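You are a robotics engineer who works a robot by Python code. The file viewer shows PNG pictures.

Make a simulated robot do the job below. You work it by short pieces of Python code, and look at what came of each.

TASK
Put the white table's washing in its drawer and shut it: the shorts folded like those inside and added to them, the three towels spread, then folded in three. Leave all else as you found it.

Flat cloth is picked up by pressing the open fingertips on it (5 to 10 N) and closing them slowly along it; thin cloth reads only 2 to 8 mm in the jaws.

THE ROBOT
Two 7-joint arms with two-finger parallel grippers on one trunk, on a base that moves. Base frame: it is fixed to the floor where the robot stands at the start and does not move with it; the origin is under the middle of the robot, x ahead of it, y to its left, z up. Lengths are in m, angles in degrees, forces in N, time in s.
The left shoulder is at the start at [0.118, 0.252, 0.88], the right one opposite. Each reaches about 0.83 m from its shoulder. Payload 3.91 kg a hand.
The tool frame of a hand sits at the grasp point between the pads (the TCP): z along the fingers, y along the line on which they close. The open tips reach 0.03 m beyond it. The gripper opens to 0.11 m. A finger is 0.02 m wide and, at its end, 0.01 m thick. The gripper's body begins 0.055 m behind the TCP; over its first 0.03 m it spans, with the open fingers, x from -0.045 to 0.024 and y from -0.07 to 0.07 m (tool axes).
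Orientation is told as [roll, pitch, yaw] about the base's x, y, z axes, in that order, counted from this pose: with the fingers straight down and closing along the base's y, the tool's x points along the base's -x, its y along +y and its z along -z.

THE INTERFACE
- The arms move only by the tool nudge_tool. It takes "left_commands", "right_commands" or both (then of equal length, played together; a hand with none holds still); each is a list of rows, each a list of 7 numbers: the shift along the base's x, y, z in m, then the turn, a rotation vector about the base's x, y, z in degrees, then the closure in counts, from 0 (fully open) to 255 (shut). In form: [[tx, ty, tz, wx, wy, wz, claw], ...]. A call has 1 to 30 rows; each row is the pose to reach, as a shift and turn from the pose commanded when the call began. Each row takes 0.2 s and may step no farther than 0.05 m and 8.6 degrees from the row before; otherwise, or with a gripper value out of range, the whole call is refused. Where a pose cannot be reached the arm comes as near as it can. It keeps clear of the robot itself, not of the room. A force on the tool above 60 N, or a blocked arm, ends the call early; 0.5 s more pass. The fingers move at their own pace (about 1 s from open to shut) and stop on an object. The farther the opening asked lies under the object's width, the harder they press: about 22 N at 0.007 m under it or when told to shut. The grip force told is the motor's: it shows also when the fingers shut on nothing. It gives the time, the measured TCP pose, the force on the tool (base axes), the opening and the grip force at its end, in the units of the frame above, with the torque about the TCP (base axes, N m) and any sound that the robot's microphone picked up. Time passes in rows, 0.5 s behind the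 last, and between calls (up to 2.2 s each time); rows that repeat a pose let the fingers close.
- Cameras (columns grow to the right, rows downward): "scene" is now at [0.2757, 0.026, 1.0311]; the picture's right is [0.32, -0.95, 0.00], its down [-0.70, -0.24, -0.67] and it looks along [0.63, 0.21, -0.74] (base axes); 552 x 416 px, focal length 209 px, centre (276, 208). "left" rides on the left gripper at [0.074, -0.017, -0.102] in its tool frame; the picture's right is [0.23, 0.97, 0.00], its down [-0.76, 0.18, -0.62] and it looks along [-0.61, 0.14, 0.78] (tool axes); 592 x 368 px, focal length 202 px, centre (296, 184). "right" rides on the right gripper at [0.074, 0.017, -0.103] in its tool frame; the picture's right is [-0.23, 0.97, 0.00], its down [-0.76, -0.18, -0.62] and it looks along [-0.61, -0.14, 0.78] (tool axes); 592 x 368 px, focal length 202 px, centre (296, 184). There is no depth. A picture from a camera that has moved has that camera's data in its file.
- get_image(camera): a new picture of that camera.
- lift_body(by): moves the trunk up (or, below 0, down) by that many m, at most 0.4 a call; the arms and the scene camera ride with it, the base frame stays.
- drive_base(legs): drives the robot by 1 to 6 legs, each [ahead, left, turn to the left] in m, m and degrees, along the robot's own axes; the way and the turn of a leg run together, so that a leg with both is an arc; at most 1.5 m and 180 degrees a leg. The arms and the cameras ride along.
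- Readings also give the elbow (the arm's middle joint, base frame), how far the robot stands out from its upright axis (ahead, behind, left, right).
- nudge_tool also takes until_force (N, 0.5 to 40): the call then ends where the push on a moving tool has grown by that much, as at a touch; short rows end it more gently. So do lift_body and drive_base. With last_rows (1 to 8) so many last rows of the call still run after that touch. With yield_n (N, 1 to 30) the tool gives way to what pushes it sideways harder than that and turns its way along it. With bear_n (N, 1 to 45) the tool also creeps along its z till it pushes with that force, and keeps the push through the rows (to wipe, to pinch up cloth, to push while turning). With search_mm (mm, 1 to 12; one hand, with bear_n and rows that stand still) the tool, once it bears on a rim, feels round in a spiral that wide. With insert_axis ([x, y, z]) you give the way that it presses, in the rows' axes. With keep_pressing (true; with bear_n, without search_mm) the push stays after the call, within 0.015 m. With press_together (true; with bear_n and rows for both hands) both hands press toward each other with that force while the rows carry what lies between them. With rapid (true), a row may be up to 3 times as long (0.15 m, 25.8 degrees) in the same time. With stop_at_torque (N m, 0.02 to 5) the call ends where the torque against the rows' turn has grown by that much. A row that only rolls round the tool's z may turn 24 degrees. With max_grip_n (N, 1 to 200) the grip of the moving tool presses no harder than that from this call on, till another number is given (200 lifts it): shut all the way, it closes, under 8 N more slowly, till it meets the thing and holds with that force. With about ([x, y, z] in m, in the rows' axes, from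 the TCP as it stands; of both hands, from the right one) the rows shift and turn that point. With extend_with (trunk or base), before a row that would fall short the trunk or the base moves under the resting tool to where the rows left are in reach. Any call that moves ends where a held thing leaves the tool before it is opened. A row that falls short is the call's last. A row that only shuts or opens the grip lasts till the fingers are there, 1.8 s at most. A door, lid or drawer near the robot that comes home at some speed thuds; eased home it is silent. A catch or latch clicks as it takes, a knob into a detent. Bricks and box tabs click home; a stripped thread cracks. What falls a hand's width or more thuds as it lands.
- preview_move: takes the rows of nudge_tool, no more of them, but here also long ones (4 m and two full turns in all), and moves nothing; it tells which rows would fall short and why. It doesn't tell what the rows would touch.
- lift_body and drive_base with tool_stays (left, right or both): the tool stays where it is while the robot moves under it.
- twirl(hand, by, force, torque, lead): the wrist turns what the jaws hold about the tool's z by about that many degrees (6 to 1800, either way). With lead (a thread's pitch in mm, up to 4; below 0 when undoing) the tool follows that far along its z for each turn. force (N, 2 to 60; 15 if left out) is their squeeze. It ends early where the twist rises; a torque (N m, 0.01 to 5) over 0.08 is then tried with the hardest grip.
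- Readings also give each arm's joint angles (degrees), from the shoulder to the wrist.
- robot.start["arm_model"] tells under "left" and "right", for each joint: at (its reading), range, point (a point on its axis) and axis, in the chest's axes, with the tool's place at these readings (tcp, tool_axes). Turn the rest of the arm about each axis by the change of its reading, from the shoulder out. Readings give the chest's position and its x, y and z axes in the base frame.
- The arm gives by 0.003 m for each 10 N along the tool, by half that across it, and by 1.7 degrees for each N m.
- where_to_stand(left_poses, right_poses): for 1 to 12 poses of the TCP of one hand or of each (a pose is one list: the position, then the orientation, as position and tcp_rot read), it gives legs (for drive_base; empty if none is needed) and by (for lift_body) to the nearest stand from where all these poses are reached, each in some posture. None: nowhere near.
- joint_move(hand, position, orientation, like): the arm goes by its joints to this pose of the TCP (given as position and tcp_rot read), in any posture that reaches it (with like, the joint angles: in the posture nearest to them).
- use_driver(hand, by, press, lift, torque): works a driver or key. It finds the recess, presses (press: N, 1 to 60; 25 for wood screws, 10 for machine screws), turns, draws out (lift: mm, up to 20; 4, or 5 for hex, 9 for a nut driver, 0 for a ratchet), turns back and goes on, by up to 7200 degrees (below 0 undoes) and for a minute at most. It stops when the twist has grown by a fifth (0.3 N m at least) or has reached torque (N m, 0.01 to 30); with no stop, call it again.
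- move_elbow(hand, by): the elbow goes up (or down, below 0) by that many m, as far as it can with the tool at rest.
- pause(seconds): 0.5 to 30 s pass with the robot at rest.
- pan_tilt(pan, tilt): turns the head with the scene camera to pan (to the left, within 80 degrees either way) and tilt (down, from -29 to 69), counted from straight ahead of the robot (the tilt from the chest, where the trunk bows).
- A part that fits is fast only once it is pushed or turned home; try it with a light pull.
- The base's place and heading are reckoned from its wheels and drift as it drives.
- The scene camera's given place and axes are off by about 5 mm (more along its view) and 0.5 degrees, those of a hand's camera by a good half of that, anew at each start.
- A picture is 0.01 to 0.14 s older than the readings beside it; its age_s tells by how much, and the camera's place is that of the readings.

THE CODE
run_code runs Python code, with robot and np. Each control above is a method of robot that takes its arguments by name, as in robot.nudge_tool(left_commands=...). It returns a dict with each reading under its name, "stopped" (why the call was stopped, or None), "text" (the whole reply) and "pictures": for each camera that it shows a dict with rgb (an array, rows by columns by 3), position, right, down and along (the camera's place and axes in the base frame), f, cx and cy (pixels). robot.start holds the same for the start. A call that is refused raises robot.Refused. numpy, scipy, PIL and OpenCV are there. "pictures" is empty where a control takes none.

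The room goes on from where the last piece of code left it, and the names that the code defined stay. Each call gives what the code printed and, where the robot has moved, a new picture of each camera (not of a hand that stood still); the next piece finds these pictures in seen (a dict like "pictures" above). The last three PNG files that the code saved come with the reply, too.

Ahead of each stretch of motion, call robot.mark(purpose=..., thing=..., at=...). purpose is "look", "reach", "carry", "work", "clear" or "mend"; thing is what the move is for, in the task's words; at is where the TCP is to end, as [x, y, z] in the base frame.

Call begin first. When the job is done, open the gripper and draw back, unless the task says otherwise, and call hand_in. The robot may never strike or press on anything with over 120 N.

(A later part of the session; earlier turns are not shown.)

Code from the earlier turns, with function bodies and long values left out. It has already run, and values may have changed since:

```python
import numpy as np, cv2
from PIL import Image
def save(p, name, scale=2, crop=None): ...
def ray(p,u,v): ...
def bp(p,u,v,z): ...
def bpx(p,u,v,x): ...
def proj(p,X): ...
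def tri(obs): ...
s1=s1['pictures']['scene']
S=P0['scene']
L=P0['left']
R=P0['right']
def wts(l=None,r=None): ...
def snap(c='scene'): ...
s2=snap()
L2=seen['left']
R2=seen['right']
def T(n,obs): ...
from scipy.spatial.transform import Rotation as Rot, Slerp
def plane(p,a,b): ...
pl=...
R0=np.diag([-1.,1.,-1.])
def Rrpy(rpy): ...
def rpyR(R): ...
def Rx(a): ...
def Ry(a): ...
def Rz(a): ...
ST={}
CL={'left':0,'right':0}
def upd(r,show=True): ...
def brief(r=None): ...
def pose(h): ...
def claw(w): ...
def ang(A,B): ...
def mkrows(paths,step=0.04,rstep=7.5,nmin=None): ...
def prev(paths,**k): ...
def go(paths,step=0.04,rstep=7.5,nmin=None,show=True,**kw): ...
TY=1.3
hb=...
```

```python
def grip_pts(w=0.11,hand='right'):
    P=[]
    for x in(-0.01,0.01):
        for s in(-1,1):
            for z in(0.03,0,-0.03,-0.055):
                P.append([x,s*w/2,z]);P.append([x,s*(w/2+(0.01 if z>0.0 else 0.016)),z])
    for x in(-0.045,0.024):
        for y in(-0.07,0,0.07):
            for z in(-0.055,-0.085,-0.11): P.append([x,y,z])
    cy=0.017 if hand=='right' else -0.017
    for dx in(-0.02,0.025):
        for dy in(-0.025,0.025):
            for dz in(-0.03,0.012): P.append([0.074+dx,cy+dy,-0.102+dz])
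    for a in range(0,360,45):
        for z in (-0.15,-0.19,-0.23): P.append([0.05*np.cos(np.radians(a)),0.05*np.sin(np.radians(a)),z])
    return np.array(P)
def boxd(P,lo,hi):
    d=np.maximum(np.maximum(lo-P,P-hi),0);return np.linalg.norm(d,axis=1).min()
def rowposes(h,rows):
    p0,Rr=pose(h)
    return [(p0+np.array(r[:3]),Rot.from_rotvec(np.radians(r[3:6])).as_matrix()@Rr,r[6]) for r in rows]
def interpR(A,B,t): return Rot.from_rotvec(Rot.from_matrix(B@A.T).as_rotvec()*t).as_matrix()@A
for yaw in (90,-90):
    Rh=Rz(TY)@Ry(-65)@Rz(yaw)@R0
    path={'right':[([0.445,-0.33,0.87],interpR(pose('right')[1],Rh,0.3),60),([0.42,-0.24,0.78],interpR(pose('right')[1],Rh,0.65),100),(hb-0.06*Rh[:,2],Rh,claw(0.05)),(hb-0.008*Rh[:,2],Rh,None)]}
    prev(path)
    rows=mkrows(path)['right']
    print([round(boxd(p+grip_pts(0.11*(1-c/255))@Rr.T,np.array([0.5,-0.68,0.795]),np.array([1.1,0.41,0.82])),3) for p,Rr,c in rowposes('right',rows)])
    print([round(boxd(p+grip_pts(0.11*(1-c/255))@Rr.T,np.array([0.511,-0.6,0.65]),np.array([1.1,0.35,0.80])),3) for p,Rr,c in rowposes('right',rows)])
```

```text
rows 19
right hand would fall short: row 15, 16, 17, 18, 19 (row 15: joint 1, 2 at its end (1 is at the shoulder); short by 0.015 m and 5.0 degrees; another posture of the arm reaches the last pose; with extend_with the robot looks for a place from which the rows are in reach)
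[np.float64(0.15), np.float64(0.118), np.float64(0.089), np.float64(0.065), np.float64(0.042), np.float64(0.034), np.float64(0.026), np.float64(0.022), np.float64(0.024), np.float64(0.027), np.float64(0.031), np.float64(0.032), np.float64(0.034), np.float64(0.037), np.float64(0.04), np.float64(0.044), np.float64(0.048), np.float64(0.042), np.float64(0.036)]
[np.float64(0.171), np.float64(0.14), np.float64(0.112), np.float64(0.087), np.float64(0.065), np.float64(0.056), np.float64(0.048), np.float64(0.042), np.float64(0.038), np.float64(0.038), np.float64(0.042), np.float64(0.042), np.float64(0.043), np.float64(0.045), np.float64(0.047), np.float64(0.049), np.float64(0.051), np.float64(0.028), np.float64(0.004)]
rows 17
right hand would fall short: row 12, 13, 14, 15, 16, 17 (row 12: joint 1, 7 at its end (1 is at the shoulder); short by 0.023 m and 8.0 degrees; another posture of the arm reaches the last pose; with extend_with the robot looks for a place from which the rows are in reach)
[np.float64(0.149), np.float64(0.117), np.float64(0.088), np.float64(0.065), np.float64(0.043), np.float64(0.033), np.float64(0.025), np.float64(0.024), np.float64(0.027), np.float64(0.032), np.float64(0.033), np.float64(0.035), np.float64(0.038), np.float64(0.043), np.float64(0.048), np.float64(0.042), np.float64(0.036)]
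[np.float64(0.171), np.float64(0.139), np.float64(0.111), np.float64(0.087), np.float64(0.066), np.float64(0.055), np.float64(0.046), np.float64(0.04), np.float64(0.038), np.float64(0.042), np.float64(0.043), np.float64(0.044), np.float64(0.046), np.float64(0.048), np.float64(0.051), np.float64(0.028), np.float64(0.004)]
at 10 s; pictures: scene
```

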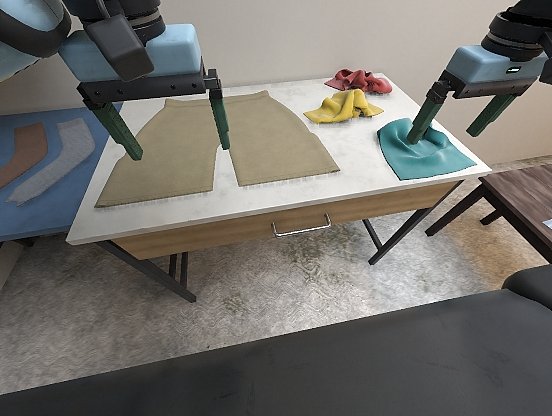

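```python
from scipy.optimize import least_squares
AM=robot.start['arm_model']
def rotm(a,t):
    K=np.array([[0,-a[2],a[1]],[a[2],0,-a[0]],[-a[1],a[0],0]]);return np.eye(3)+np.sin(t)*K+(1-np.cos(t))*K@K
MD={}
for h in AM:
    m=AM[h];ax=np.array(m['axis']);ax/=np.linalg.norm(ax,axis=1)[:,None]
    U,_,Vt=np.linalg.svd(np.array(m['tool_axes']).T)
    MD[h]=dict(at=np.array(m['at']),rng=np.array(m['range']),pt=np.array(m['point']),ax=ax,tcp=np.array(m['tcp']),R=U@Vt)
def fkc(h,q):
    m=MD[h];R=np.eye(3);t=np.zeros(3);pts=[];axs=[]
    for i in range(7):
        pts.append(R@m['pt'][i]+t);axs.append(R@m['ax'][i])
        Ri=rotm(m['ax'][i],np.radians(q[i]-m['at'][i]))
        t=R@(m['pt'][i]-Ri@m['pt'][i])+t;R=R@Ri
    return R@m['tcp']+t,R@m['R'],np.array(pts),np.array(axs)
def chest(dx=0,dy=0):
    return np.array(ST['chest position'])+[dx,dy,0],np.array(ST['chest axes']).T
def fk(h,q,ch=None):
    c,C=ch or chest();p,R,pts,axs=fkc(h,q);return c+C@p,C@R,c+pts@C.T
def ik(h,p,R,q0,ch=None,wc=0.0,it=60):
    c,C=ch or chest();pc=C.T@(np.array(p)-c);Rc=C.T@R;m=MD[h];q=np.array(q0,float)
    lo,hi=m['rng'][:,0],m['rng'][:,1]
    for k in range(it):
        pp,RR,pts,axs=fkc(h,q)
        e=np.r_[pc-pp,0.2*Rot.from_matrix(Rc@RR.T).as_rotvec()]
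        J=np.vstack([np.cross(axs,pp-pts).T,0.2*axs.T])
        Jp=J.T@np.linalg.inv(J@J.T+1e-4*np.eye(6))
        dq=Jp@e
        if wc and k<it-12:
            g=np.exp(-(q-lo)/12)-np.exp(-(hi-q)/12)
            dq=dq+(np.eye(7)-Jp@J)@(wc*g)
        s=np.abs(dq).max()
        if s>0.3: dq*=0.3/s
        q=np.clip(q+np.degrees(dq),lo,hi)
        if np.linalg.norm(e)<2e-5 and (not wc or k>=it-12): break
    return q,np.linalg.norm(e),min((q-lo).min(),(hi-q).min())
rng=np.random.default_rng(0)
def iks(h,p,R,ch=None,n=16):
    out=[];m=MD[h]
    for i in range(n):
        q0=ST[h+'_joint angles'] if i==0 else rng.uniform(m['rng'][:,0],m['rng'][:,1])
        q,e,mg=ik(h,p,R,q0,ch,wc=0.3)
        if e<1e-3 and not any(np.abs(q-o[0]).max()<15 for o in out): out.append((q,mg,i))
    return out
for h in('left','right'):
    p,R,pts=fk(h,ST[h+'_joint angles']);print(np.round(p,4),np.round(rpyR(R),1),np.round(pts,3).tolist())
for dx in(0,-0.1,-0.2):
  for tilt in(-65,-50):
    for yaw in(90,-90):
        Rh=Rz(TY)@Ry(tilt)@Rz(yaw)@R0
        print(dx,tilt,yaw)
        for q,mg,i in iks('right',hb,Rh,chest(dx),n=10): print('    ',i,np.round(q),round(mg),np.round(fk('right',q,chest(dx))[2][3],2))
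```

```text
[0.4662 0.0725 1.0723] [ 0.3 -0.   0.1] [[0.074, 0.182, 1.08], [0.074, 0.252, 1.08], [0.167, 0.286, 1.091], [0.393, 0.34, 1.128], [0.436, 0.259, 1.174], [0.466, 0.071, 1.262], [0.466, 0.072, 1.207]]
[ 0.4686 -0.3679  1.0313] [ 0.4  0.3 -0.1] [[0.074, -0.182, 1.08], [0.074, -0.252, 1.08], [0.102, -0.33, 1.136], [0.195, -0.503, 1.265], [0.293, -0.474, 1.262], [0.47, -0.369, 1.221], [0.469, -0.369, 1.166]]
0 -65 90
     3 [ 17.   4. -24. 120. -30. -46. -60.] 24 [ 0.02 -0.26  0.75]
0 -65 -90
     1 [ 25.  17. -35. 120. 146.  55. -42.] 18 [ 0.06 -0.33  0.76]
     8 [ 18.   6. -25. 120. -31. -47. 123.] 24 [ 0.03 -0.27  0.75]
     9 [  99.   32. -123.  120.  -15.  -89. -152.] 20 [ 0.34 -0.41  0.95]
0 -50 90
     1 [  96.   37. -110.  122.    2.  -82.   14.] 22 [ 0.32 -0.43  0.95]
     2 [ 24.   4. -24. 122. 162.  68. 113.] 2 [ 0.06 -0.26  0.75]
     5 [ 41.  27. -47. 122. -13. -76. -37.] 22 [ 0.15 -0.38  0.78]
     7 [ 80.  40. -92. 122.  -2. -82.   1.] 22 [ 0.28 -0.44  0.9 ]
0 -50 -90
     4 [ 36.  22. -41. 122. -15. -75. 137.] 22 [ 0.12 -0.36  0.77]
     6 [ 25.   6. -26. 122. -18. -69. 116.] 22 [ 0.07 -0.27  0.75]
-0.1 -65 90
     1 [  96.   33. -110.  104.  -11.  -72.   19.] 37 [ 0.24 -0.41  0.95]
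     2 [ 76.  35. -84. 104. -18. -68.   1.] 40 [ 0.18 -0.42  0.88]
     7 [ 40.  14. -33. 104. 155.  51. 136.] 9 [ 0.05 -0.31  0.76]
-0.1 -65 -90
     5 [ 41.  15. -35. 104. -25. -52. 138.] 34 [ 0.05 -0.32  0.76]
     7 [ 106.   29. -122.  104.   -7.  -74. -150.] 22 [ 0.26 -0.39  0.98]
     8 [ 41.  16. -36. 104. 155.  53. -41.] 9 [ 0.06 -0.33  0.77]
-0.1 -50 90
     3 [ 36. -14.  -7. 105. -16. -61. -88.] 9 [ 0.03 -0.17  0.76]
-0.1 -50 -90
     2 [ 44.  10. -29. 105. -10. -67. 122.] 33 [ 0.07 -0.29  0.76]
     3 [ 116.   27. -127.  105.   14.  -64. -154.] 18 [ 0.28 -0.38  1.03]
-0.2 -65 90
     2 [ 53.   7. -29.  83. 160.  43. 131.] 4 [ 0.02 -0.28  0.78]
     3 [ 65.  20. -52.  83. -17. -49. -26.] 43 [ 0.07 -0.34  0.82]
     5 [ 83.  27. -83.  83. -11. -54.  -1.] 50 [ 0.12 -0.38  0.89]
     6 [ 100.   26. -108.   83.   -5.  -56.   18.] 39 [ 0.16 -0.37  0.96]
-0.2 -65 -90
     2 [ 52.   4. -25.  83. -20. -42. 126.] 27 [ 0.02 -0.26  0.78]
     3 [ 54.   7. -29.  83. 160.  43. -49.] 4 [ 0.02 -0.28  0.78]
     7 [ 108.   22. -122.   83.   -2.  -57. -150.] 22 [ 0.18 -0.35  0.99]
-0.2 -50 90
     4 [ 77.  23. -64.  82.   8. -59. -29.] 46 [ 0.11 -0.36  0.87]
     5 [ 59.   6. -28.  82.  -5. -59. -61.] 29 [ 0.05 -0.27  0.8 ]
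     6 [ 101.   26. -101.   82.   18.  -53.   -1.] 46 [ 0.16 -0.37  0.97]
     8 [ 67.  17. -47.  82.   2. -60. -43.] 40 [ 0.08 -0.33  0.83]
-0.2 -50 -90
     1 [ 112.   23. -119.   82. -158.   49.   13.] 6 [ 0.18 -0.36  1.02]
     2 [ 59.   7. -29.  82.  -5. -59. 121.] 30 [ 0.05 -0.28  0.8 ]
     8 [ 68.  18. -48.  82.   3. -60. 139.] 33 [ 0.09 -0.33  0.83]
at 10 s; pictures: none, as the robot has not moved
```

```python
Rh=Rz(TY)@Ry(-65)@Rz(90)@R0
ch=chest(-0.2)
pre=hb-0.09*Rh[:,2]
q1,e,mg=ik('right',pre,Rh,[83,27,-83,83,-11,-54,0],ch);print(np.round(q1),e,mg)
q0=np.array(ST['right_joint angles'])
for t in np.linspace(0,1,11):
    p,Rr,pts=fk('right',q0*(1-t)+q1*t,ch)
    print(round(t,1),np.round(p,3),np.round(pts[3],2),round(boxd(p+grip_pts()@Rr.T,np.array([0.5,-0.68,0.65]),np.array([1.1,0.41,0.82])),3))
```

```text
[ 81.  36. -83. 106. -12. -69.  -2.] 2.709688049448346e-06 37.82841997989192
0.0 [ 0.269 -0.368  1.031] [-0.01 -0.5   1.26] 0.286
0.1 [ 0.263 -0.462  1.004] [-0.04 -0.54  1.23] 0.267
0.2 [ 0.247 -0.534  0.96 ] [-0.07 -0.56  1.19] 0.255
0.3 [ 0.233 -0.576  0.903] [-0.09 -0.58  1.14] 0.252
0.4 [ 0.23  -0.586  0.84 ] [-0.1  -0.58  1.08] 0.243
0.5 [ 0.242 -0.567  0.78 ] [-0.09 -0.58  1.03] 0.219
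0.6 [ 0.27  -0.52   0.733] [-0.07 -0.56  0.98] 0.184
0.7 [ 0.308 -0.448  0.706] [-0.03 -0.54  0.94] 0.141
0.8 [ 0.348 -0.358  0.702] [ 0.01 -0.51  0.91] 0.091
0.9 [ 0.379 -0.252  0.722] [ 0.05 -0.47  0.9 ] 0.058
1.0 [ 0.39  -0.139  0.762] [ 0.1  -0.42  0.9 ] 0.055
at 10 s; pictures: none, as the robot has not moved
```

```python
robot.mark(purpose="reach", thing="drawer handle", at=[0.463,-0.137,0.727])
r=upd(robot.drive_base(legs=[[-0.2,0,0]]))
r=upd(robot.joint_move(hand='right',position=[float(x) for x in pre],orientation=[float(x) for x in rpyR(Rh)],like=[float(x) for x in q1]))
s3=snap();R3=snap('right')
def mark_img(p,pts,name,scale=2,crop=None,lines=None):
    im=p['rgb'];x0=y0=0
    if crop: x0,y0,x1,y1=crop;im=im[y0:y1,x0:x1]
    im=cv2.resize(np.ascontiguousarray(im),None,fx=scale,fy=scale,interpolation=cv2.INTER_CUBIC)
    for X in pts:
        u=(proj(p,X)-[x0,y0])*scale
        cv2.drawMarker(im,(int(u[0]),int(u[1])),(255,0,255),cv2.MARKER_CROSS,10,1)
    Image.fromarray(im).save(name)
mark_img(R3,[hb,hb+[0,0.07,0],hb-[0,0.07,0],[0.509,-0.0562,0.725],[0.513,-0.2172,0.725]],'a.png')
```

```text
l [0.2671, 0.0743, 1.0729] [0.3, 0.0, 0.4] F [-0.1, 0.3, 0.0] w 0.11 g 0.1 q [127.5, 19.9, -66.1, 97.2, 100.1, -115.2, 80.9] el [0.1929, 0.341, 1.1279]
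  r [0.2717, -0.3659, 1.0317] [0.4, 0.2, 0.2] F [0.0, 0.1, 0.1] w 0.11 g 0.1 q [4.7, 128.6, 29.2, 105.4, 122.9, -78.9, 30.7] el [-0.0011, -0.5021, 1.2651]
  > robot x, y, heading: [-0.1983, 0.0023, 0.2]
  l [0.2673, 0.0744, 1.0727] [0.3, 0.0, 0.4] F [-0.2, 0.3, 0.0] w 0.11 g 0.1 q [132.3, 19.9, -67.3, 95.8, 103.0, -114.9, 80.7] el [0.192, 0.341, 1.1291]
  r [0.39, -0.1382, 0.7612] [-64.8, -0.1, 91.2] F [0.4, 0.1, -0.6] w 0.11 g 0.1 q [-67.8, 147.8, 61.7, 109.7, -1.3, -73.7, 23.7] el [0.1689, -0.405, 0.9949]
  > robot x, y, heading: [-0.1988, 0.0023, 0.2]
at 18 s; pictures: scene, right, left, a.png
```

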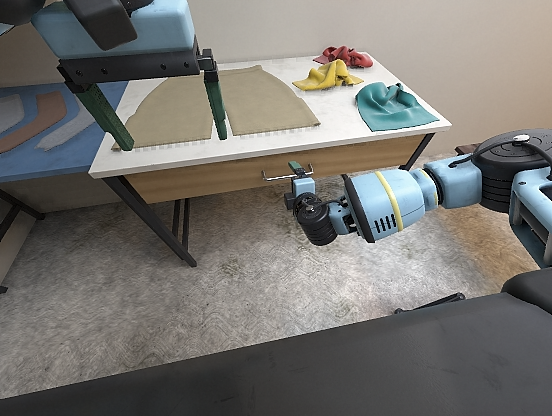

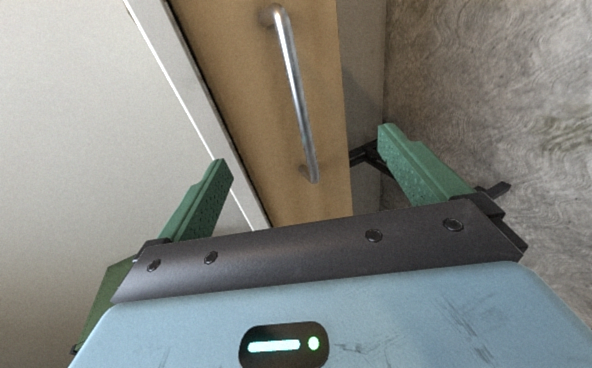

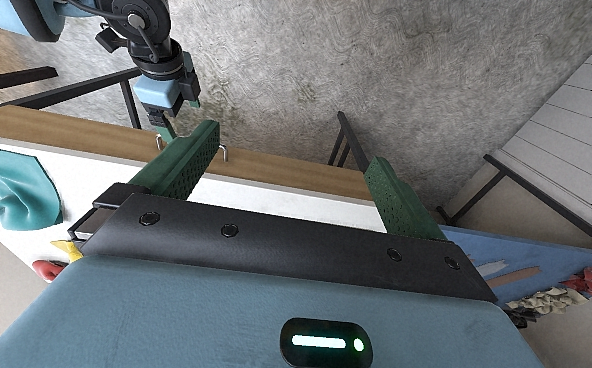

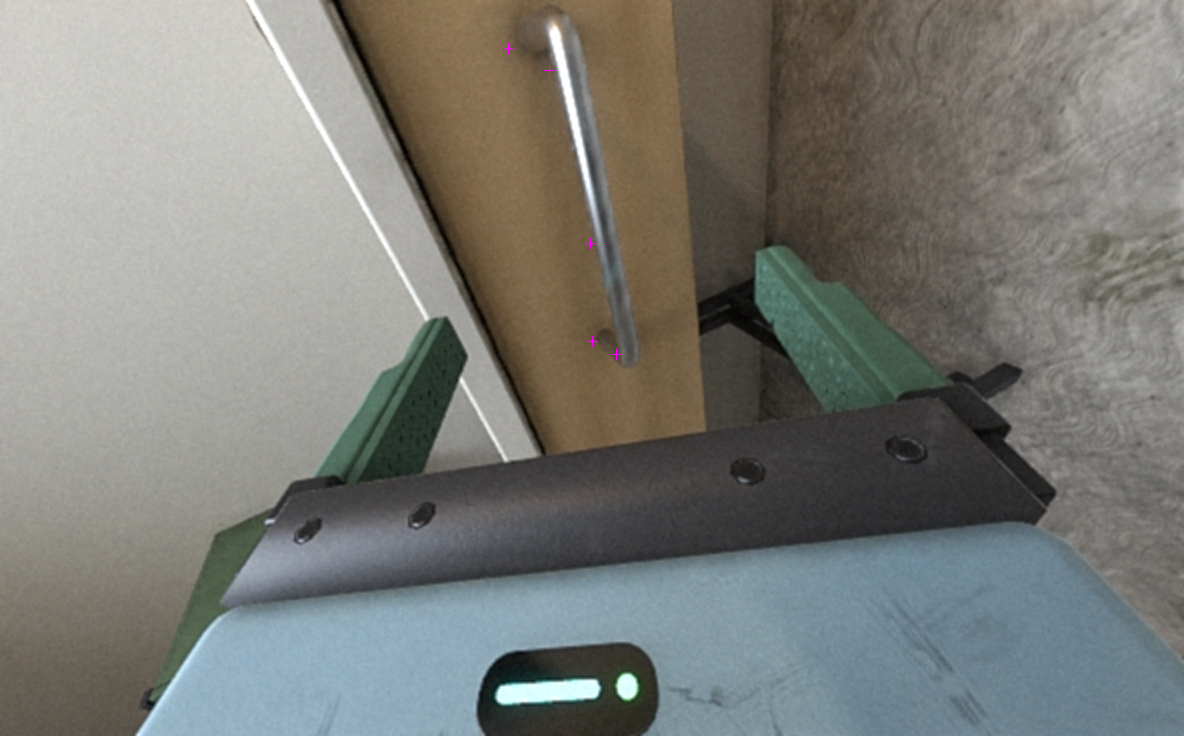

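```python
n,d=plane(R3,(570/2,70/2),(625/2,330/2))
for x in (0.468,0.472,0.476):
    print(x,(d-n[0]*x-n[1]*(-0.137))/n[2])
pl2=pl+[plane(s3,(268,179),(288,177))]
A=np.array([[a[0],a[2]] for a,b in pl2]+[[3*n[0],3*n[2]]]);b=np.array([bb-a[1]*-0.137 for a,bb in pl2]+[3*(d-n[1]*-0.137)])
x=np.linalg.lstsq(A,b,rcond=None)[0];print(x,np.round(A@x-b,4))
print(tri([(R3,530/2,35/2),(s2,331.5,215.5),(L2,142,59),(R2,380.5,83)]))
hb2=np.array([0.471,-0.137,0.7165])
prev({'right':[(hb2-0.05*Rh[:,2],Rh,claw(0.045)),(hb2-0.009*Rh[:,2],Rh,None)]})
prev({'right':[(hb2-0.05*Rh[:,2],Rh,claw(0.045)),(hb2-0.009*Rh[:,2],Rh,None),(hb2-0.009*Rh[:,2]-[0.15,0,0],Rh,None)]})
```

```text
0.468 0.7166929642076237
0.472 0.7150545585260062
0.476 0.7134161528443885
[0.47538064 0.71387136] [ 0.0016  0.0019  0.0009  0.0018 -0.0022  0.0018  0.0002  0.0006]
(array([ 0.51418039, -0.21835544,  0.71710783]), [array([-3.5,  2.8]), array([-0.3,  0.6]), array([1.3, 1.2]), array([-2.4, -0.7])])
rows 4
every row is in reach
rows 8
every row is in reach
at 18 s; pictures: scene
```

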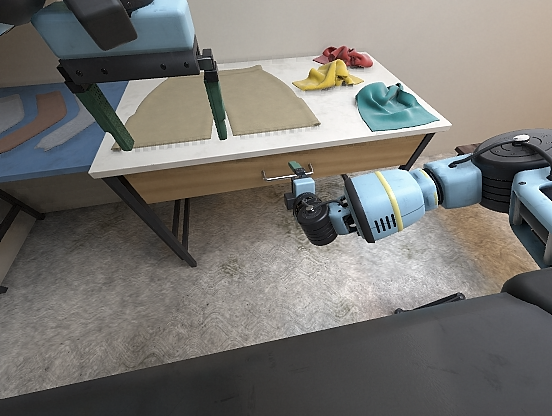

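```python
hb2=np.array([0.475,-0.137,0.7142])
g=hb2-0.009*Rh[:,2]
r=go({'right':[(hb2-0.05*Rh[:,2],Rh,claw(0.04),0.015),(g,Rh,None,0.014),(g,Rh,255)]})
save(r['pictures']['right'],'a.png')
```

```text
l [0.2672, 0.0743, 1.0727] [0.2, 0.0, 0.3] F [-0.1, 0.1, 0.0] w 0.11 g 0.0 q [148.6, 19.4, -71.8, 89.4, 113.0, -114.6, 78.5] el [0.1839, 0.3371, 1.1251]
  r [0.4696, -0.1363, 0.7206] [-65.3, 0.1, 91.4] F [3.6, 0.3, 2.4] w 0.0117 g 21.8 q [-67.8, 148.0, 74.7, 98.8, 2.5, -64.4, 11.3] el [0.1789, -0.402, 0.9139]
  > right joints allow a turn about the tool's z of: [210.0, -220.0]
  > robot x, y, heading: [-0.1988, 0.0022, 0.2]
Traceback (most recent call last):
  File "code15", line 5, in <module>
    save(r['pictures']['right'],'a.png')
         ~~~~~~~~~~~~~^^^^^^^^^
KeyError: 'right'
at 21 s; pictures: scene, right
```

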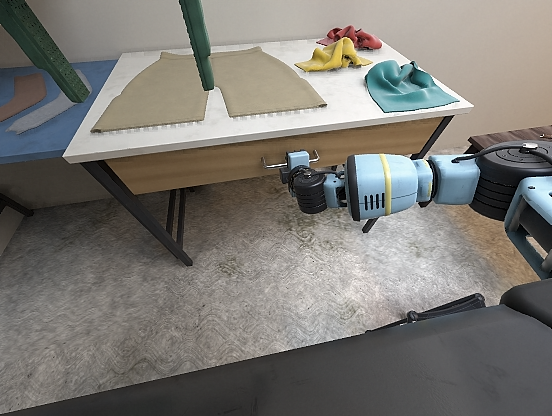

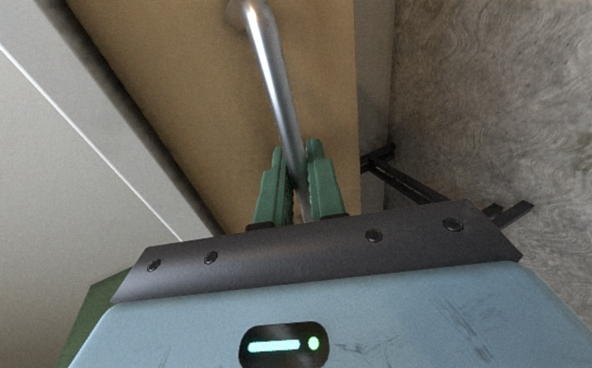

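```python
import time
robot.mark(purpose="work", thing="drawer", at=[0.14,-0.144,0.72])
r=upd(robot.drive_base(legs=[[-0.33,-0.0065,0]],until_force=25))
print(ST['chest position'],ST['trunk travel left (down, up)'],ST['time_s'])
s4=snap();save(s4,'a.png',2)
```

```text
  l [-0.0621, 0.065, 1.0723] [0.2, 0.0, 0.3] F [-0.4, 0.6, 0.3] w 0.11 g 0.1 q [148.4, 19.2, -71.3, 89.3, 112.8, -115.0, 78.7] el [-0.144, 0.3269, 1.123]
  r [0.1429, -0.1426, 0.7207] [-65.4, 0.0, 91.9] F [-0.8, 1.0, 2.4] w 0.0117 g 22.1 q [-67.8, 148.3, 74.9, 98.3, 2.5, -63.7, 11.1] el [-0.149, -0.4102, 0.9119]
  > robot x, y, heading: [-0.5262, -0.0113, 0.3]
[-0.4547, -0.0095, 1.0035] [-0.254, 0.26] 29.4
at 29 s; pictures: scene, right, left, a.png
```

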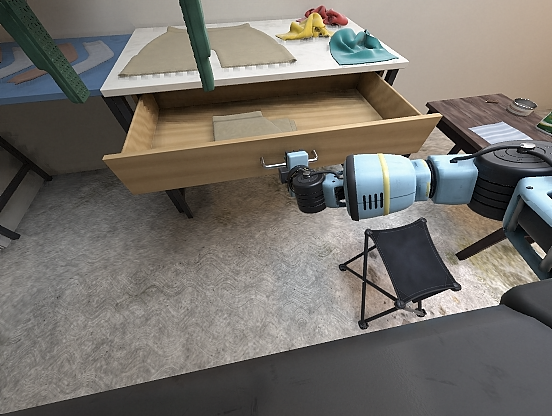

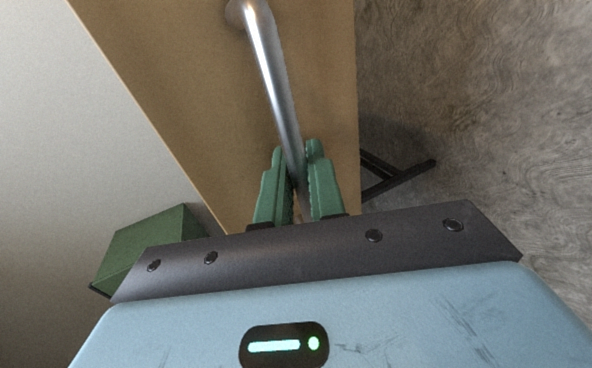

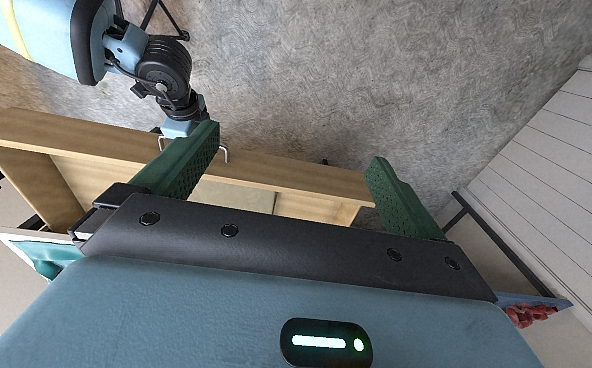

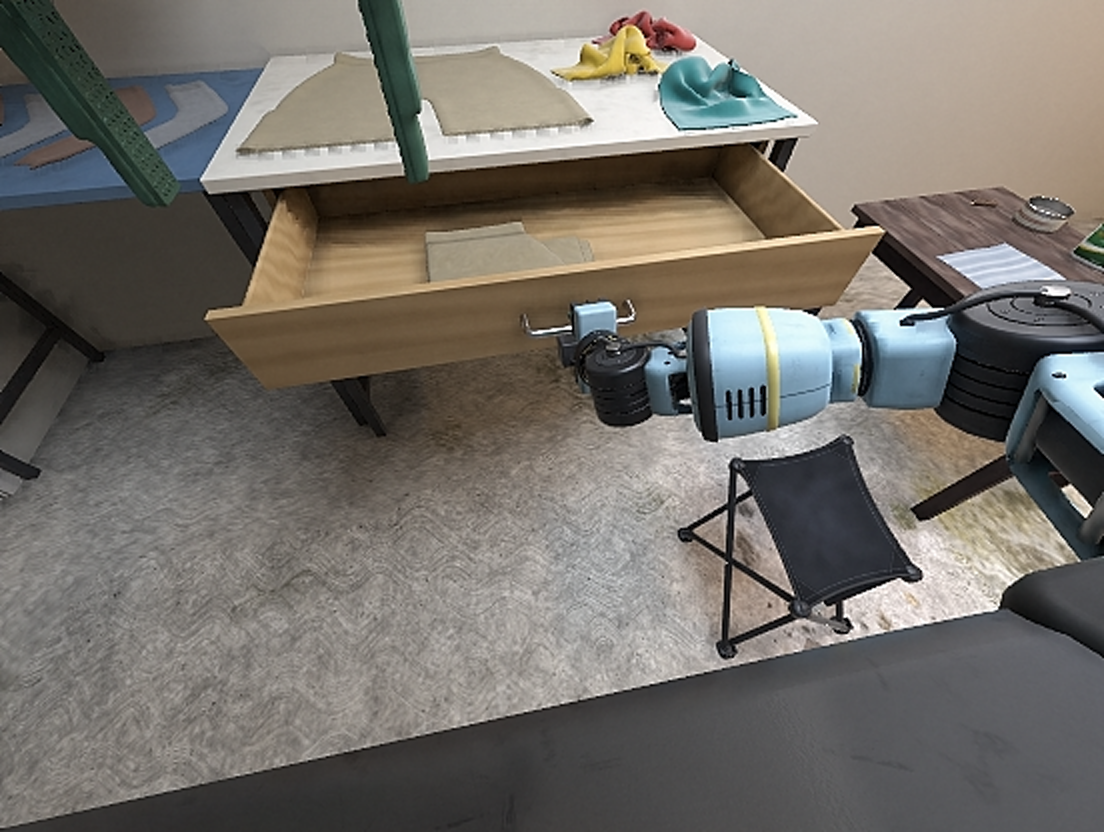

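```python
print('stool feet',[np.round(bp(s4,u/2,v/2,0.01),2) for u,v in [(686,535),(727,652),(843,626)]])
for z in (0.3,0.35,0.4): print('stool top',z,[np.round(bp(s4,u/2,v/2,z),2)[:2] for u,v in [(737,465),(848,440),(915,573),(800,608)]])
print('front top',[np.round(bpx(s4,u/2,v/2,x),3) for u,v,x in [(206,320,0.175),(884,233,0.195),(266,387,0.175),(836,305,0.195)]])
for z in (0.65,0.67): print('sample',z,[np.round(bp(s4,u/2,v/2,z),3)[:2] for u,v in [(425,232),(521,222),(590,239),(428,281),(318,218),(712,177)]])
print('brown table leg',np.round(bp(s4,915/2,515/2,0),2))
Rl=Ry(-12)@R0
for p in ([0.15,0.06,1.0],[0.17,0.08,0.98],[0.13,0.03,1.0]):
    prev({'left':[(p,Rl,None)]})
```

```text
stool feet [array([ 0.03, -0.45,  0.01]), array([-0.26, -0.45,  0.01]), array([-0.25, -0.75,  0.01])]
stool top 0.3 [array([ 0.08, -0.51]), array([ 0.1, -0.8]), array([-0.2 , -0.76]), array([-0.22, -0.5 ])]
stool top 0.35 [array([ 0.06, -0.49]), array([ 0.08, -0.76]), array([-0.21, -0.71]), array([-0.23, -0.47])]
stool top 0.4 [array([ 0.04, -0.46]), array([ 0.05, -0.71]), array([-0.21, -0.67]), array([-0.23, -0.45])]
front top [array([0.175, 0.341, 0.78 ]), array([ 0.195, -0.612,  0.788]), array([0.175, 0.341, 0.645]), array([ 0.195, -0.616,  0.651])]
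sample 0.65 [array([0.551, 0.101]), array([ 0.555, -0.101]), array([ 0.468, -0.233]), array([0.386, 0.095]), array([0.645, 0.329]), array([ 0.673, -0.58 ])]
sample 0.67 [array([0.517, 0.096]), array([ 0.52 , -0.098]), array([ 0.437, -0.224]), array([0.359, 0.09 ]), array([0.607, 0.314]), array([ 0.633, -0.558])]
brown table leg [-0.02 -1.13 -0.  ]
rows 6
every row is in reach
rows 7
every row is in reach
rows 6
every row is in reach
at 29 s; pictures: scene
```

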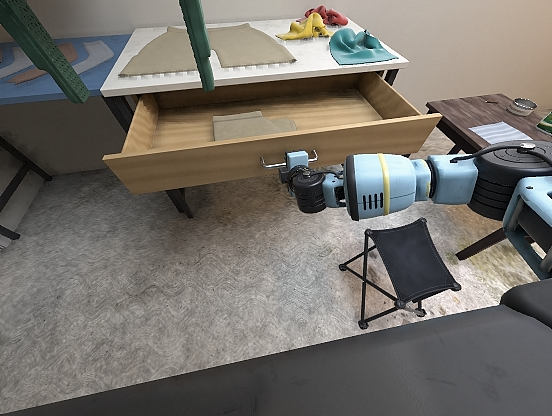

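```python
Rl=Ry(-8)@R0
tgt=[0.16,0.05,1.0]
o=prev({'left':[(tgt,Rl,None)]})
if 'every row' in o['text']:
    robot.mark(purpose="look", thing="shorts inside the drawer", at=tgt)
    r=go({'left':[(tgt,Rl,None)]})
    L4=snap('left');save(L4,'a.png',2)
```

```text
rows 6
every row is in reach
  l [0.1595, 0.0492, 1.0] [-0.1, -7.8, 0.1] F [-0.3, 0.1, 0.1] w 0.11 g 0.1 q [146.2, -5.2, -93.1, 26.6, 99.3, -98.8, 32.0] el [-0.1299, 0.1841, 1.1]
  r [0.1429, -0.1426, 0.7208] [-65.3, -0.1, 91.8] F [1.5, 2.6, -0.9] w 0.0117 g 21.7 q [-67.5, 148.2, 75.1, 98.7, 2.8, -64.0, 10.9] el [-0.148, -0.4111, 0.9111]
  > left joints allow a turn about the tool's z of: [200.0, -140.0]
  > robot x, y, heading: [-0.5261, -0.0113, 0.3]
at 32 s; pictures: scene, left, a.png
```

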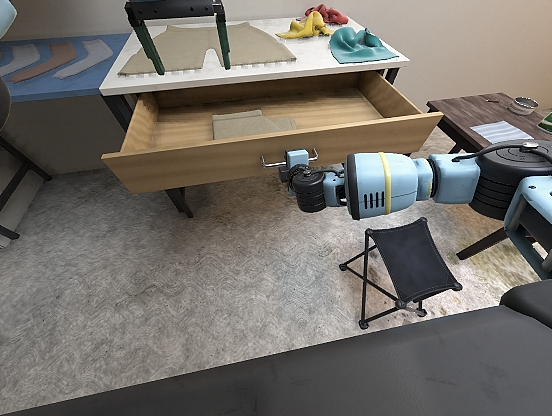

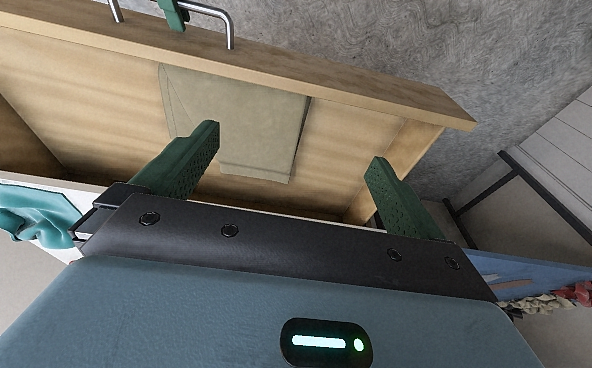

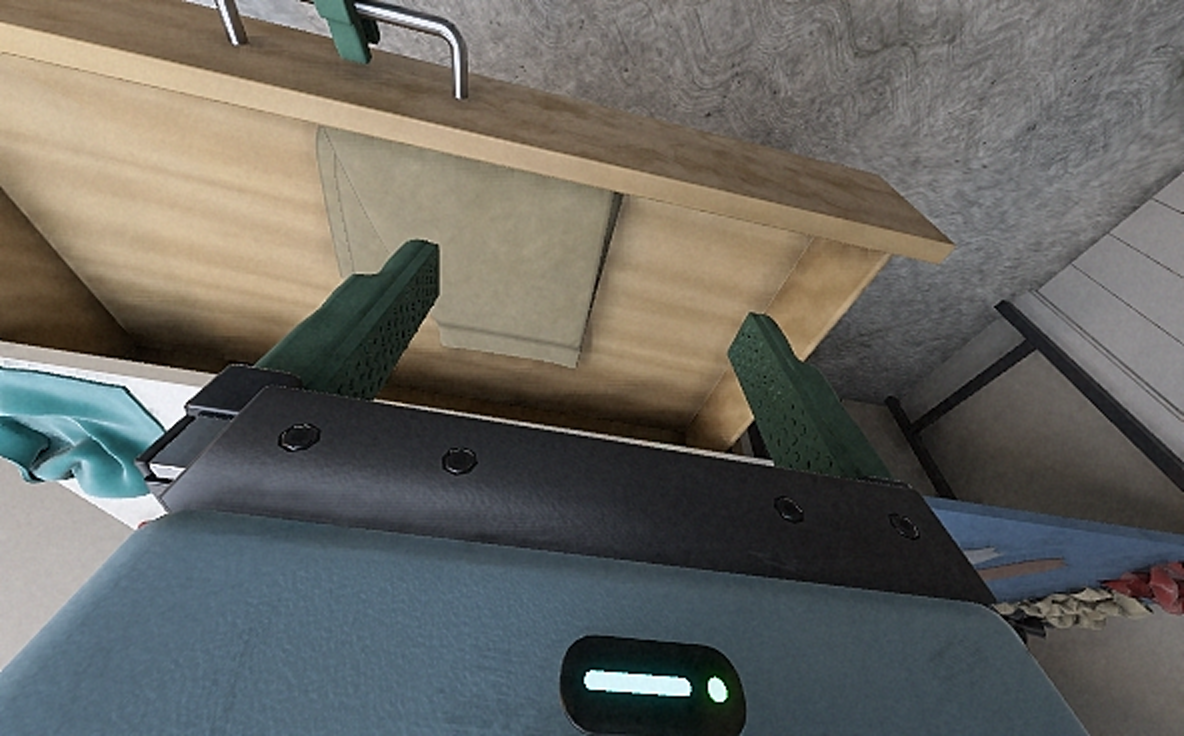

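```python
def ortho(p,z,xr,yr,res=0.001,grid=0.05,name=None,pts=None,gain=1.0):
    xs=np.arange(xr[1],xr[0],-res);ys=np.arange(yr[1],yr[0],-res)
    Y,X=np.meshgrid(ys,xs)
    D=np.stack([X,Y,np.full_like(X,z)],-1)-np.array(p['position'])
    a=D@np.array(p['along'])
    u=p['cx']+p['f']*(D@np.array(p['right']))/a-0.5;v=p['cy']+p['f']*(D@np.array(p['down']))/a-0.5
    u[a<=0]=-10
    im=cv2.remap(np.ascontiguousarray(p['rgb']),u.astype(np.float32),v.astype(np.float32),cv2.INTER_CUBIC)
    if gain!=1: im=np.clip(im.astype(float)*gain,0,255).astype(np.uint8)
    if grid:
        for x in np.arange(np.ceil(xr[0]/grid)*grid,xr[1],grid):
            r=int(round((xr[1]-x)/res));cv2.putText(im,'%.2f'%x,(2,r-2),0,0.4,(0,0,255),1)
            for y in np.arange(np.ceil(yr[0]/grid)*grid,yr[1],grid):
                c=int(round((yr[1]-y)/res));cv2.drawMarker(im,(c,r),(0,0,255),cv2.MARKER_CROSS,5,1)
        for y in np.arange(np.ceil(yr[0]/grid)*grid,yr[1],grid):
            c=int(round((yr[1]-y)/res));cv2.putText(im,'%.2f'%y,(c-16,12),0,0.4,(0,0,255),1)
    if pts is not None:
        for q in pts: cv2.circle(im,(int(round((yr[1]-q[1])/res)),int(round((xr[1]-q[0])/res))),4,(255,0,255),1)
    if name: Image.fromarray(im).save(name)
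    return im
print('waist L',tri([(s4,425/2,232/2),(L4,577/2,367/2)]),'waist R',tri([(s4,521/2,222/2),(L4,441/2,346/2)]))
print('drawer back corner',tri([(s4,318/2,218/2),(L4,686/2,433/2)]))
print('front top corner',tri([(s4,206/2,320/2),(L4,946/2,262/2)]))
save(L4,'a.png',6,(145,50,325,195));save(s4,'b.png',9,(200,100,310,150))
ortho(L4,0.675,(0.15,0.65),(-0.35,0.35),name='c.png');
```

```text
waist L (array([0.48916798, 0.09278662, 0.68604624]), [array([-0.2,  0. ]), array([-0.3, -0. ])]) waist R (array([ 0.49810597, -0.09731061,  0.68391595]), [array([ 0.3, -0.3]), array([ 0.6, -0.2])])
drawer back corner (array([0.64689531, 0.33070537, 0.6496139 ]), [array([-0.4, -0.2]), array([-0.3, -0.2])])
front top corner (array([0.18573562, 0.3530166 , 0.77535295]), [array([-2.6, -1.1]), array([-3.2, -1.8])])
at 32 s; pictures: a.png, b.png, c.png
```

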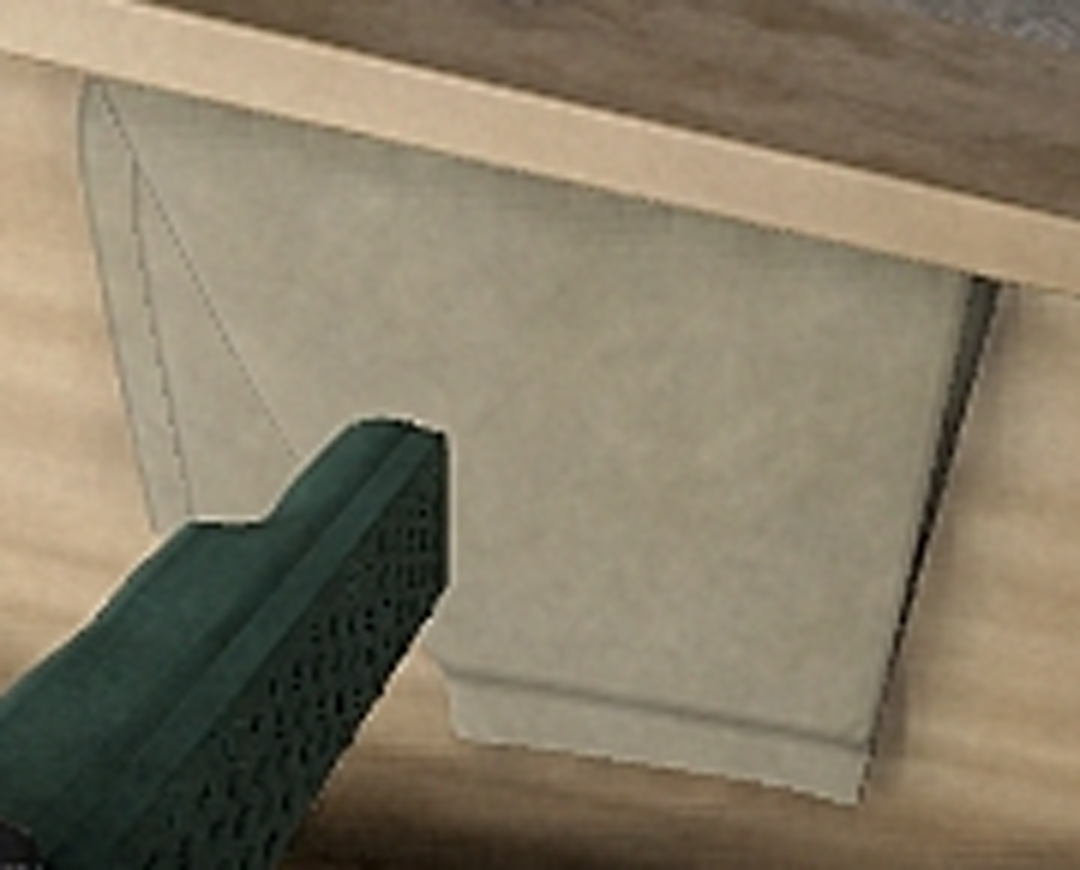

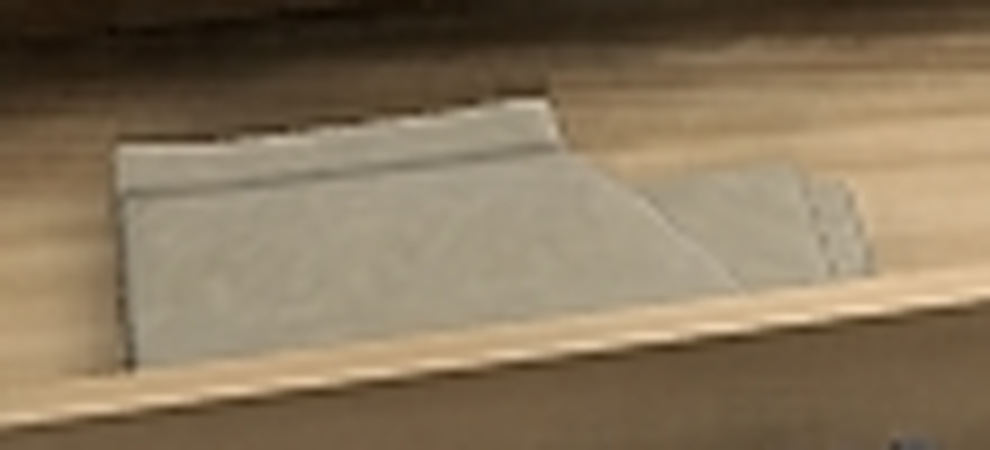

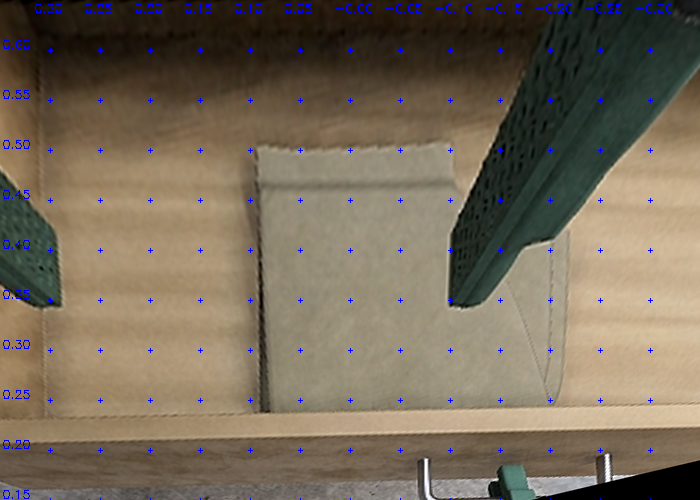

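```python
print(ST['stands out'], ST['robot x, y, heading'])
print('hem corners', np.round(bp(s4,200+850/9,100+182/9,0.657),3), np.round(bp(s4,200+795/9,100+163/9,0.668),3))
robot.mark(purpose="work", thing="drawer", at=[0.47,-0.136,0.72])
r=upd(robot.drive_base(legs=[[0.328,0.0055,0]],until_force=12))
print(ST['stands out'],ST['time_s'])
```

```text
[0.72, 0.32, 0.31, 0.48] [-0.5261, -0.0113, 0.3]
hem corners [ 0.453 -0.226  0.657] [ 0.454 -0.201  0.668]
STOPPED: stopped in leg 1: the force on the tool changed by as much as was asked; the commanded pose now lies on the row's line, as far along as the tool got
  l [0.1634, 0.049, 1.0002] [-0.1, -7.8, 0.1] F [-0.3, 0.0, 0.2] w 0.11 g 0.1 q [146.2, -5.2, -93.1, 26.5, 99.2, -98.8, 32.0] el [-0.1259, 0.1839, 1.1001]
  r [0.1457, -0.1428, 0.7208] [-65.5, -0.1, 91.9] F [0.9, 1.6, -1.1] w 0.0117 g 21.9 q [-68.0, 148.1, 75.7, 98.8, 2.4, -64.1, 10.5] el [-0.1462, -0.412, 0.9087]
  > robot x, y, heading: [-0.5245, -0.0101, 0.3]
  > stopped in leg 1: the force on the tool changed by as much as was asked; the commanded pose now lies on the row's line, as far along as the tool got
[0.72, 0.32, 0.31, 0.48] 33.6
at 34 s; pictures: scene, left
```

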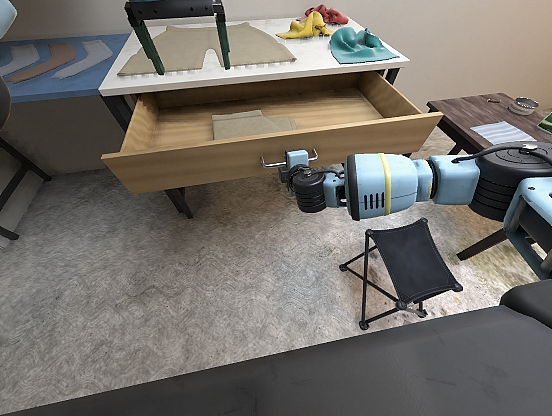

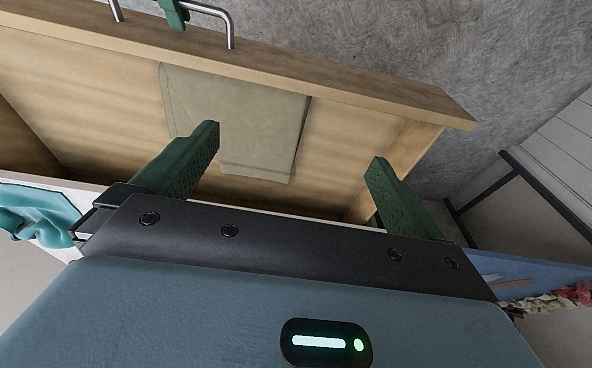

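```python
r=upd(robot.drive_base(legs=[[0.325,0.0055,0]],until_force=25))
print(ST['stands out'],ST['time_s'])
```

```text
l [0.4812, 0.0623, 1.0009] [-0.1, -7.9, 0.5] F [-0.1, 0.5, 0.4] w 0.11 g 0.1 q [146.2, -5.2, -93.1, 26.5, 99.2, -98.8, 32.0] el [0.192, 0.1951, 1.1]
  r [0.4621, -0.13, 0.7208] [-65.2, -0.1, 92.2] F [-8.8, -1.2, 0.1] w 0.0117 g 21.3 q [-68.0, 147.8, 75.6, 99.5, 2.7, -64.4, 10.5] el [0.1751, -0.4021, 0.909]
  > robot x, y, heading: [-0.2075, -0.0025, 0.9]
[0.72, 0.32, 0.31, 0.48] 45.2
at 45 s; pictures: scene, right, left
```

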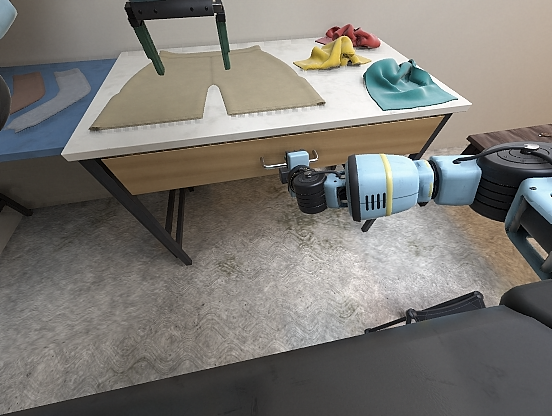

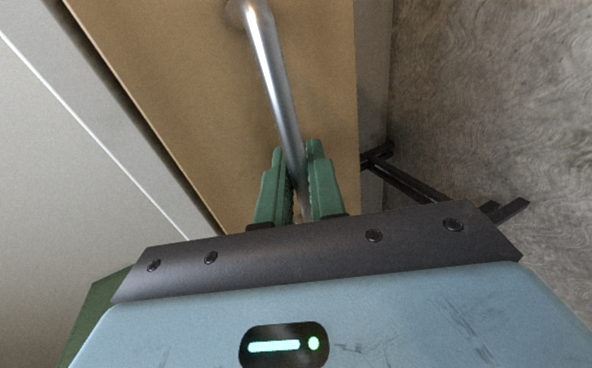

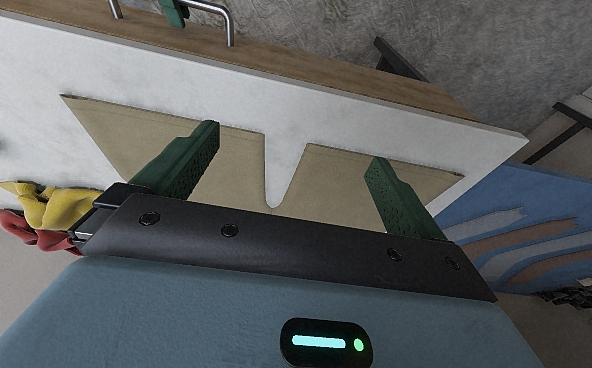

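```python
L5=seen['left'];s5=seen['scene']
p,Rr=pose('right')
Rs=Rx(20)@Ry(-10)@Rz(80)@R0
print(Rs[:,2],rpyR(Rs))
path={'right':[(p,Rr,claw(0.045)),(p-0.06*Rr[:,2],Rr,None,0.03),([0.33,-0.30,0.80],interpR(Rr,Rs,0.4),None),([0.20,-0.50,0.86],Rs,None)]}
prev(path)
q,e,mg=ik('right',[0.20,-0.50,0.86],Rs,ST['right_joint angles'],wc=0.2);print(np.round(q),e,mg)
for q,mg,i in iks('right',[0.20,-0.50,0.86],Rs): print(i,np.round(q),round(mg),np.round(fk('right',q)[2][3],2))
```

```text
[ 0.17364818  0.33682409 -0.92541658] [ -6.24731599 -21.41738591  79.41493493]
rows 15
every row is in reach
[-26.  80.  75. 109. 107. -89. -67.] 1.110648911617643e-05 26.02889823502406
0 [-24.  80.  73. 109. 107. -89. -66.] 26 [-0.13 -0.59  0.97]
2 [150.  -2. 102. 109.  76.  94.   0.] 20 [ 0.19 -0.27  1.12]
3 [ 47. 123. -32. 109. -39.  56.  91.] 24 [-0.12 -0.54  1.16]
6 [ -5.  78.  57. 109. 104. -94. -65.] 21 [-0.13 -0.58  0.94]
7 [-10.  78.  61. 109. -75.  92. 114.] 23 [-0.13 -0.58  0.95]
13 [ 70. 109. -39. 109. -57.  69. 104.] 35 [-0.14 -0.57  1.08]
at 45 s; pictures: scene
```

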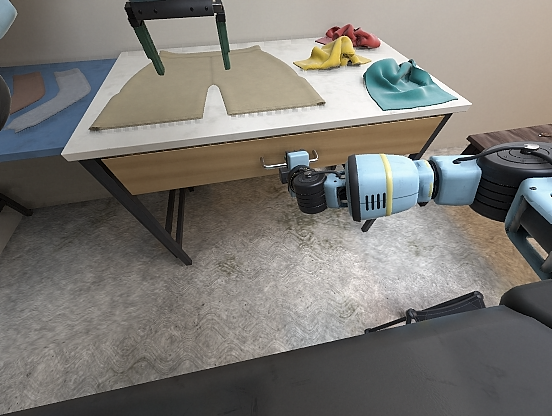

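```python
robot.mark(purpose="clear", thing="drawer handle", at=[0.23,-0.47,0.88])
path={'right':[(p,Rr,claw(0.045)),(p-0.06*Rr[:,2],Rr,None,0.03),([0.33,-0.28,0.81],interpR(Rr,Rs,0.4),None),([0.23,-0.47,0.88],Rs,None)]}
r=go(path)
R5=snap('right');save(R5,'a.png',2)
print(ST['chest position'],ST['trunk travel left (down, up)'],ST['stands out'])
```

```text
l [0.482, 0.0623, 1.0004] [-0.1, -7.8, 0.5] F [-0.3, 0.3, 0.1] w 0.11 g 0.1 q [146.2, -5.2, -93.1, 26.5, 99.2, -98.8, 32.0] el [0.192, 0.1951, 1.1]
  r [0.2296, -0.4688, 0.8787] [-6.4, -21.7, 79.6] F [0.2, 0.2, 0.2] w 0.0449 g 0.0 q [-12.0, 85.5, 62.2, 108.7, 107.8, -88.2, -60.7] el [-0.0991, -0.586, 0.9789]
  > right joints allow a turn about the tool's z of: [230.0, -110.0]
  > robot x, y, heading: [-0.2075, -0.0025, 0.9]
[-0.1314, -0.0009, 1.0011] [-0.248, 0.266] [0.72, 0.32, 0.31, 0.65]
at 50 s; pictures: scene, right, a.png
```

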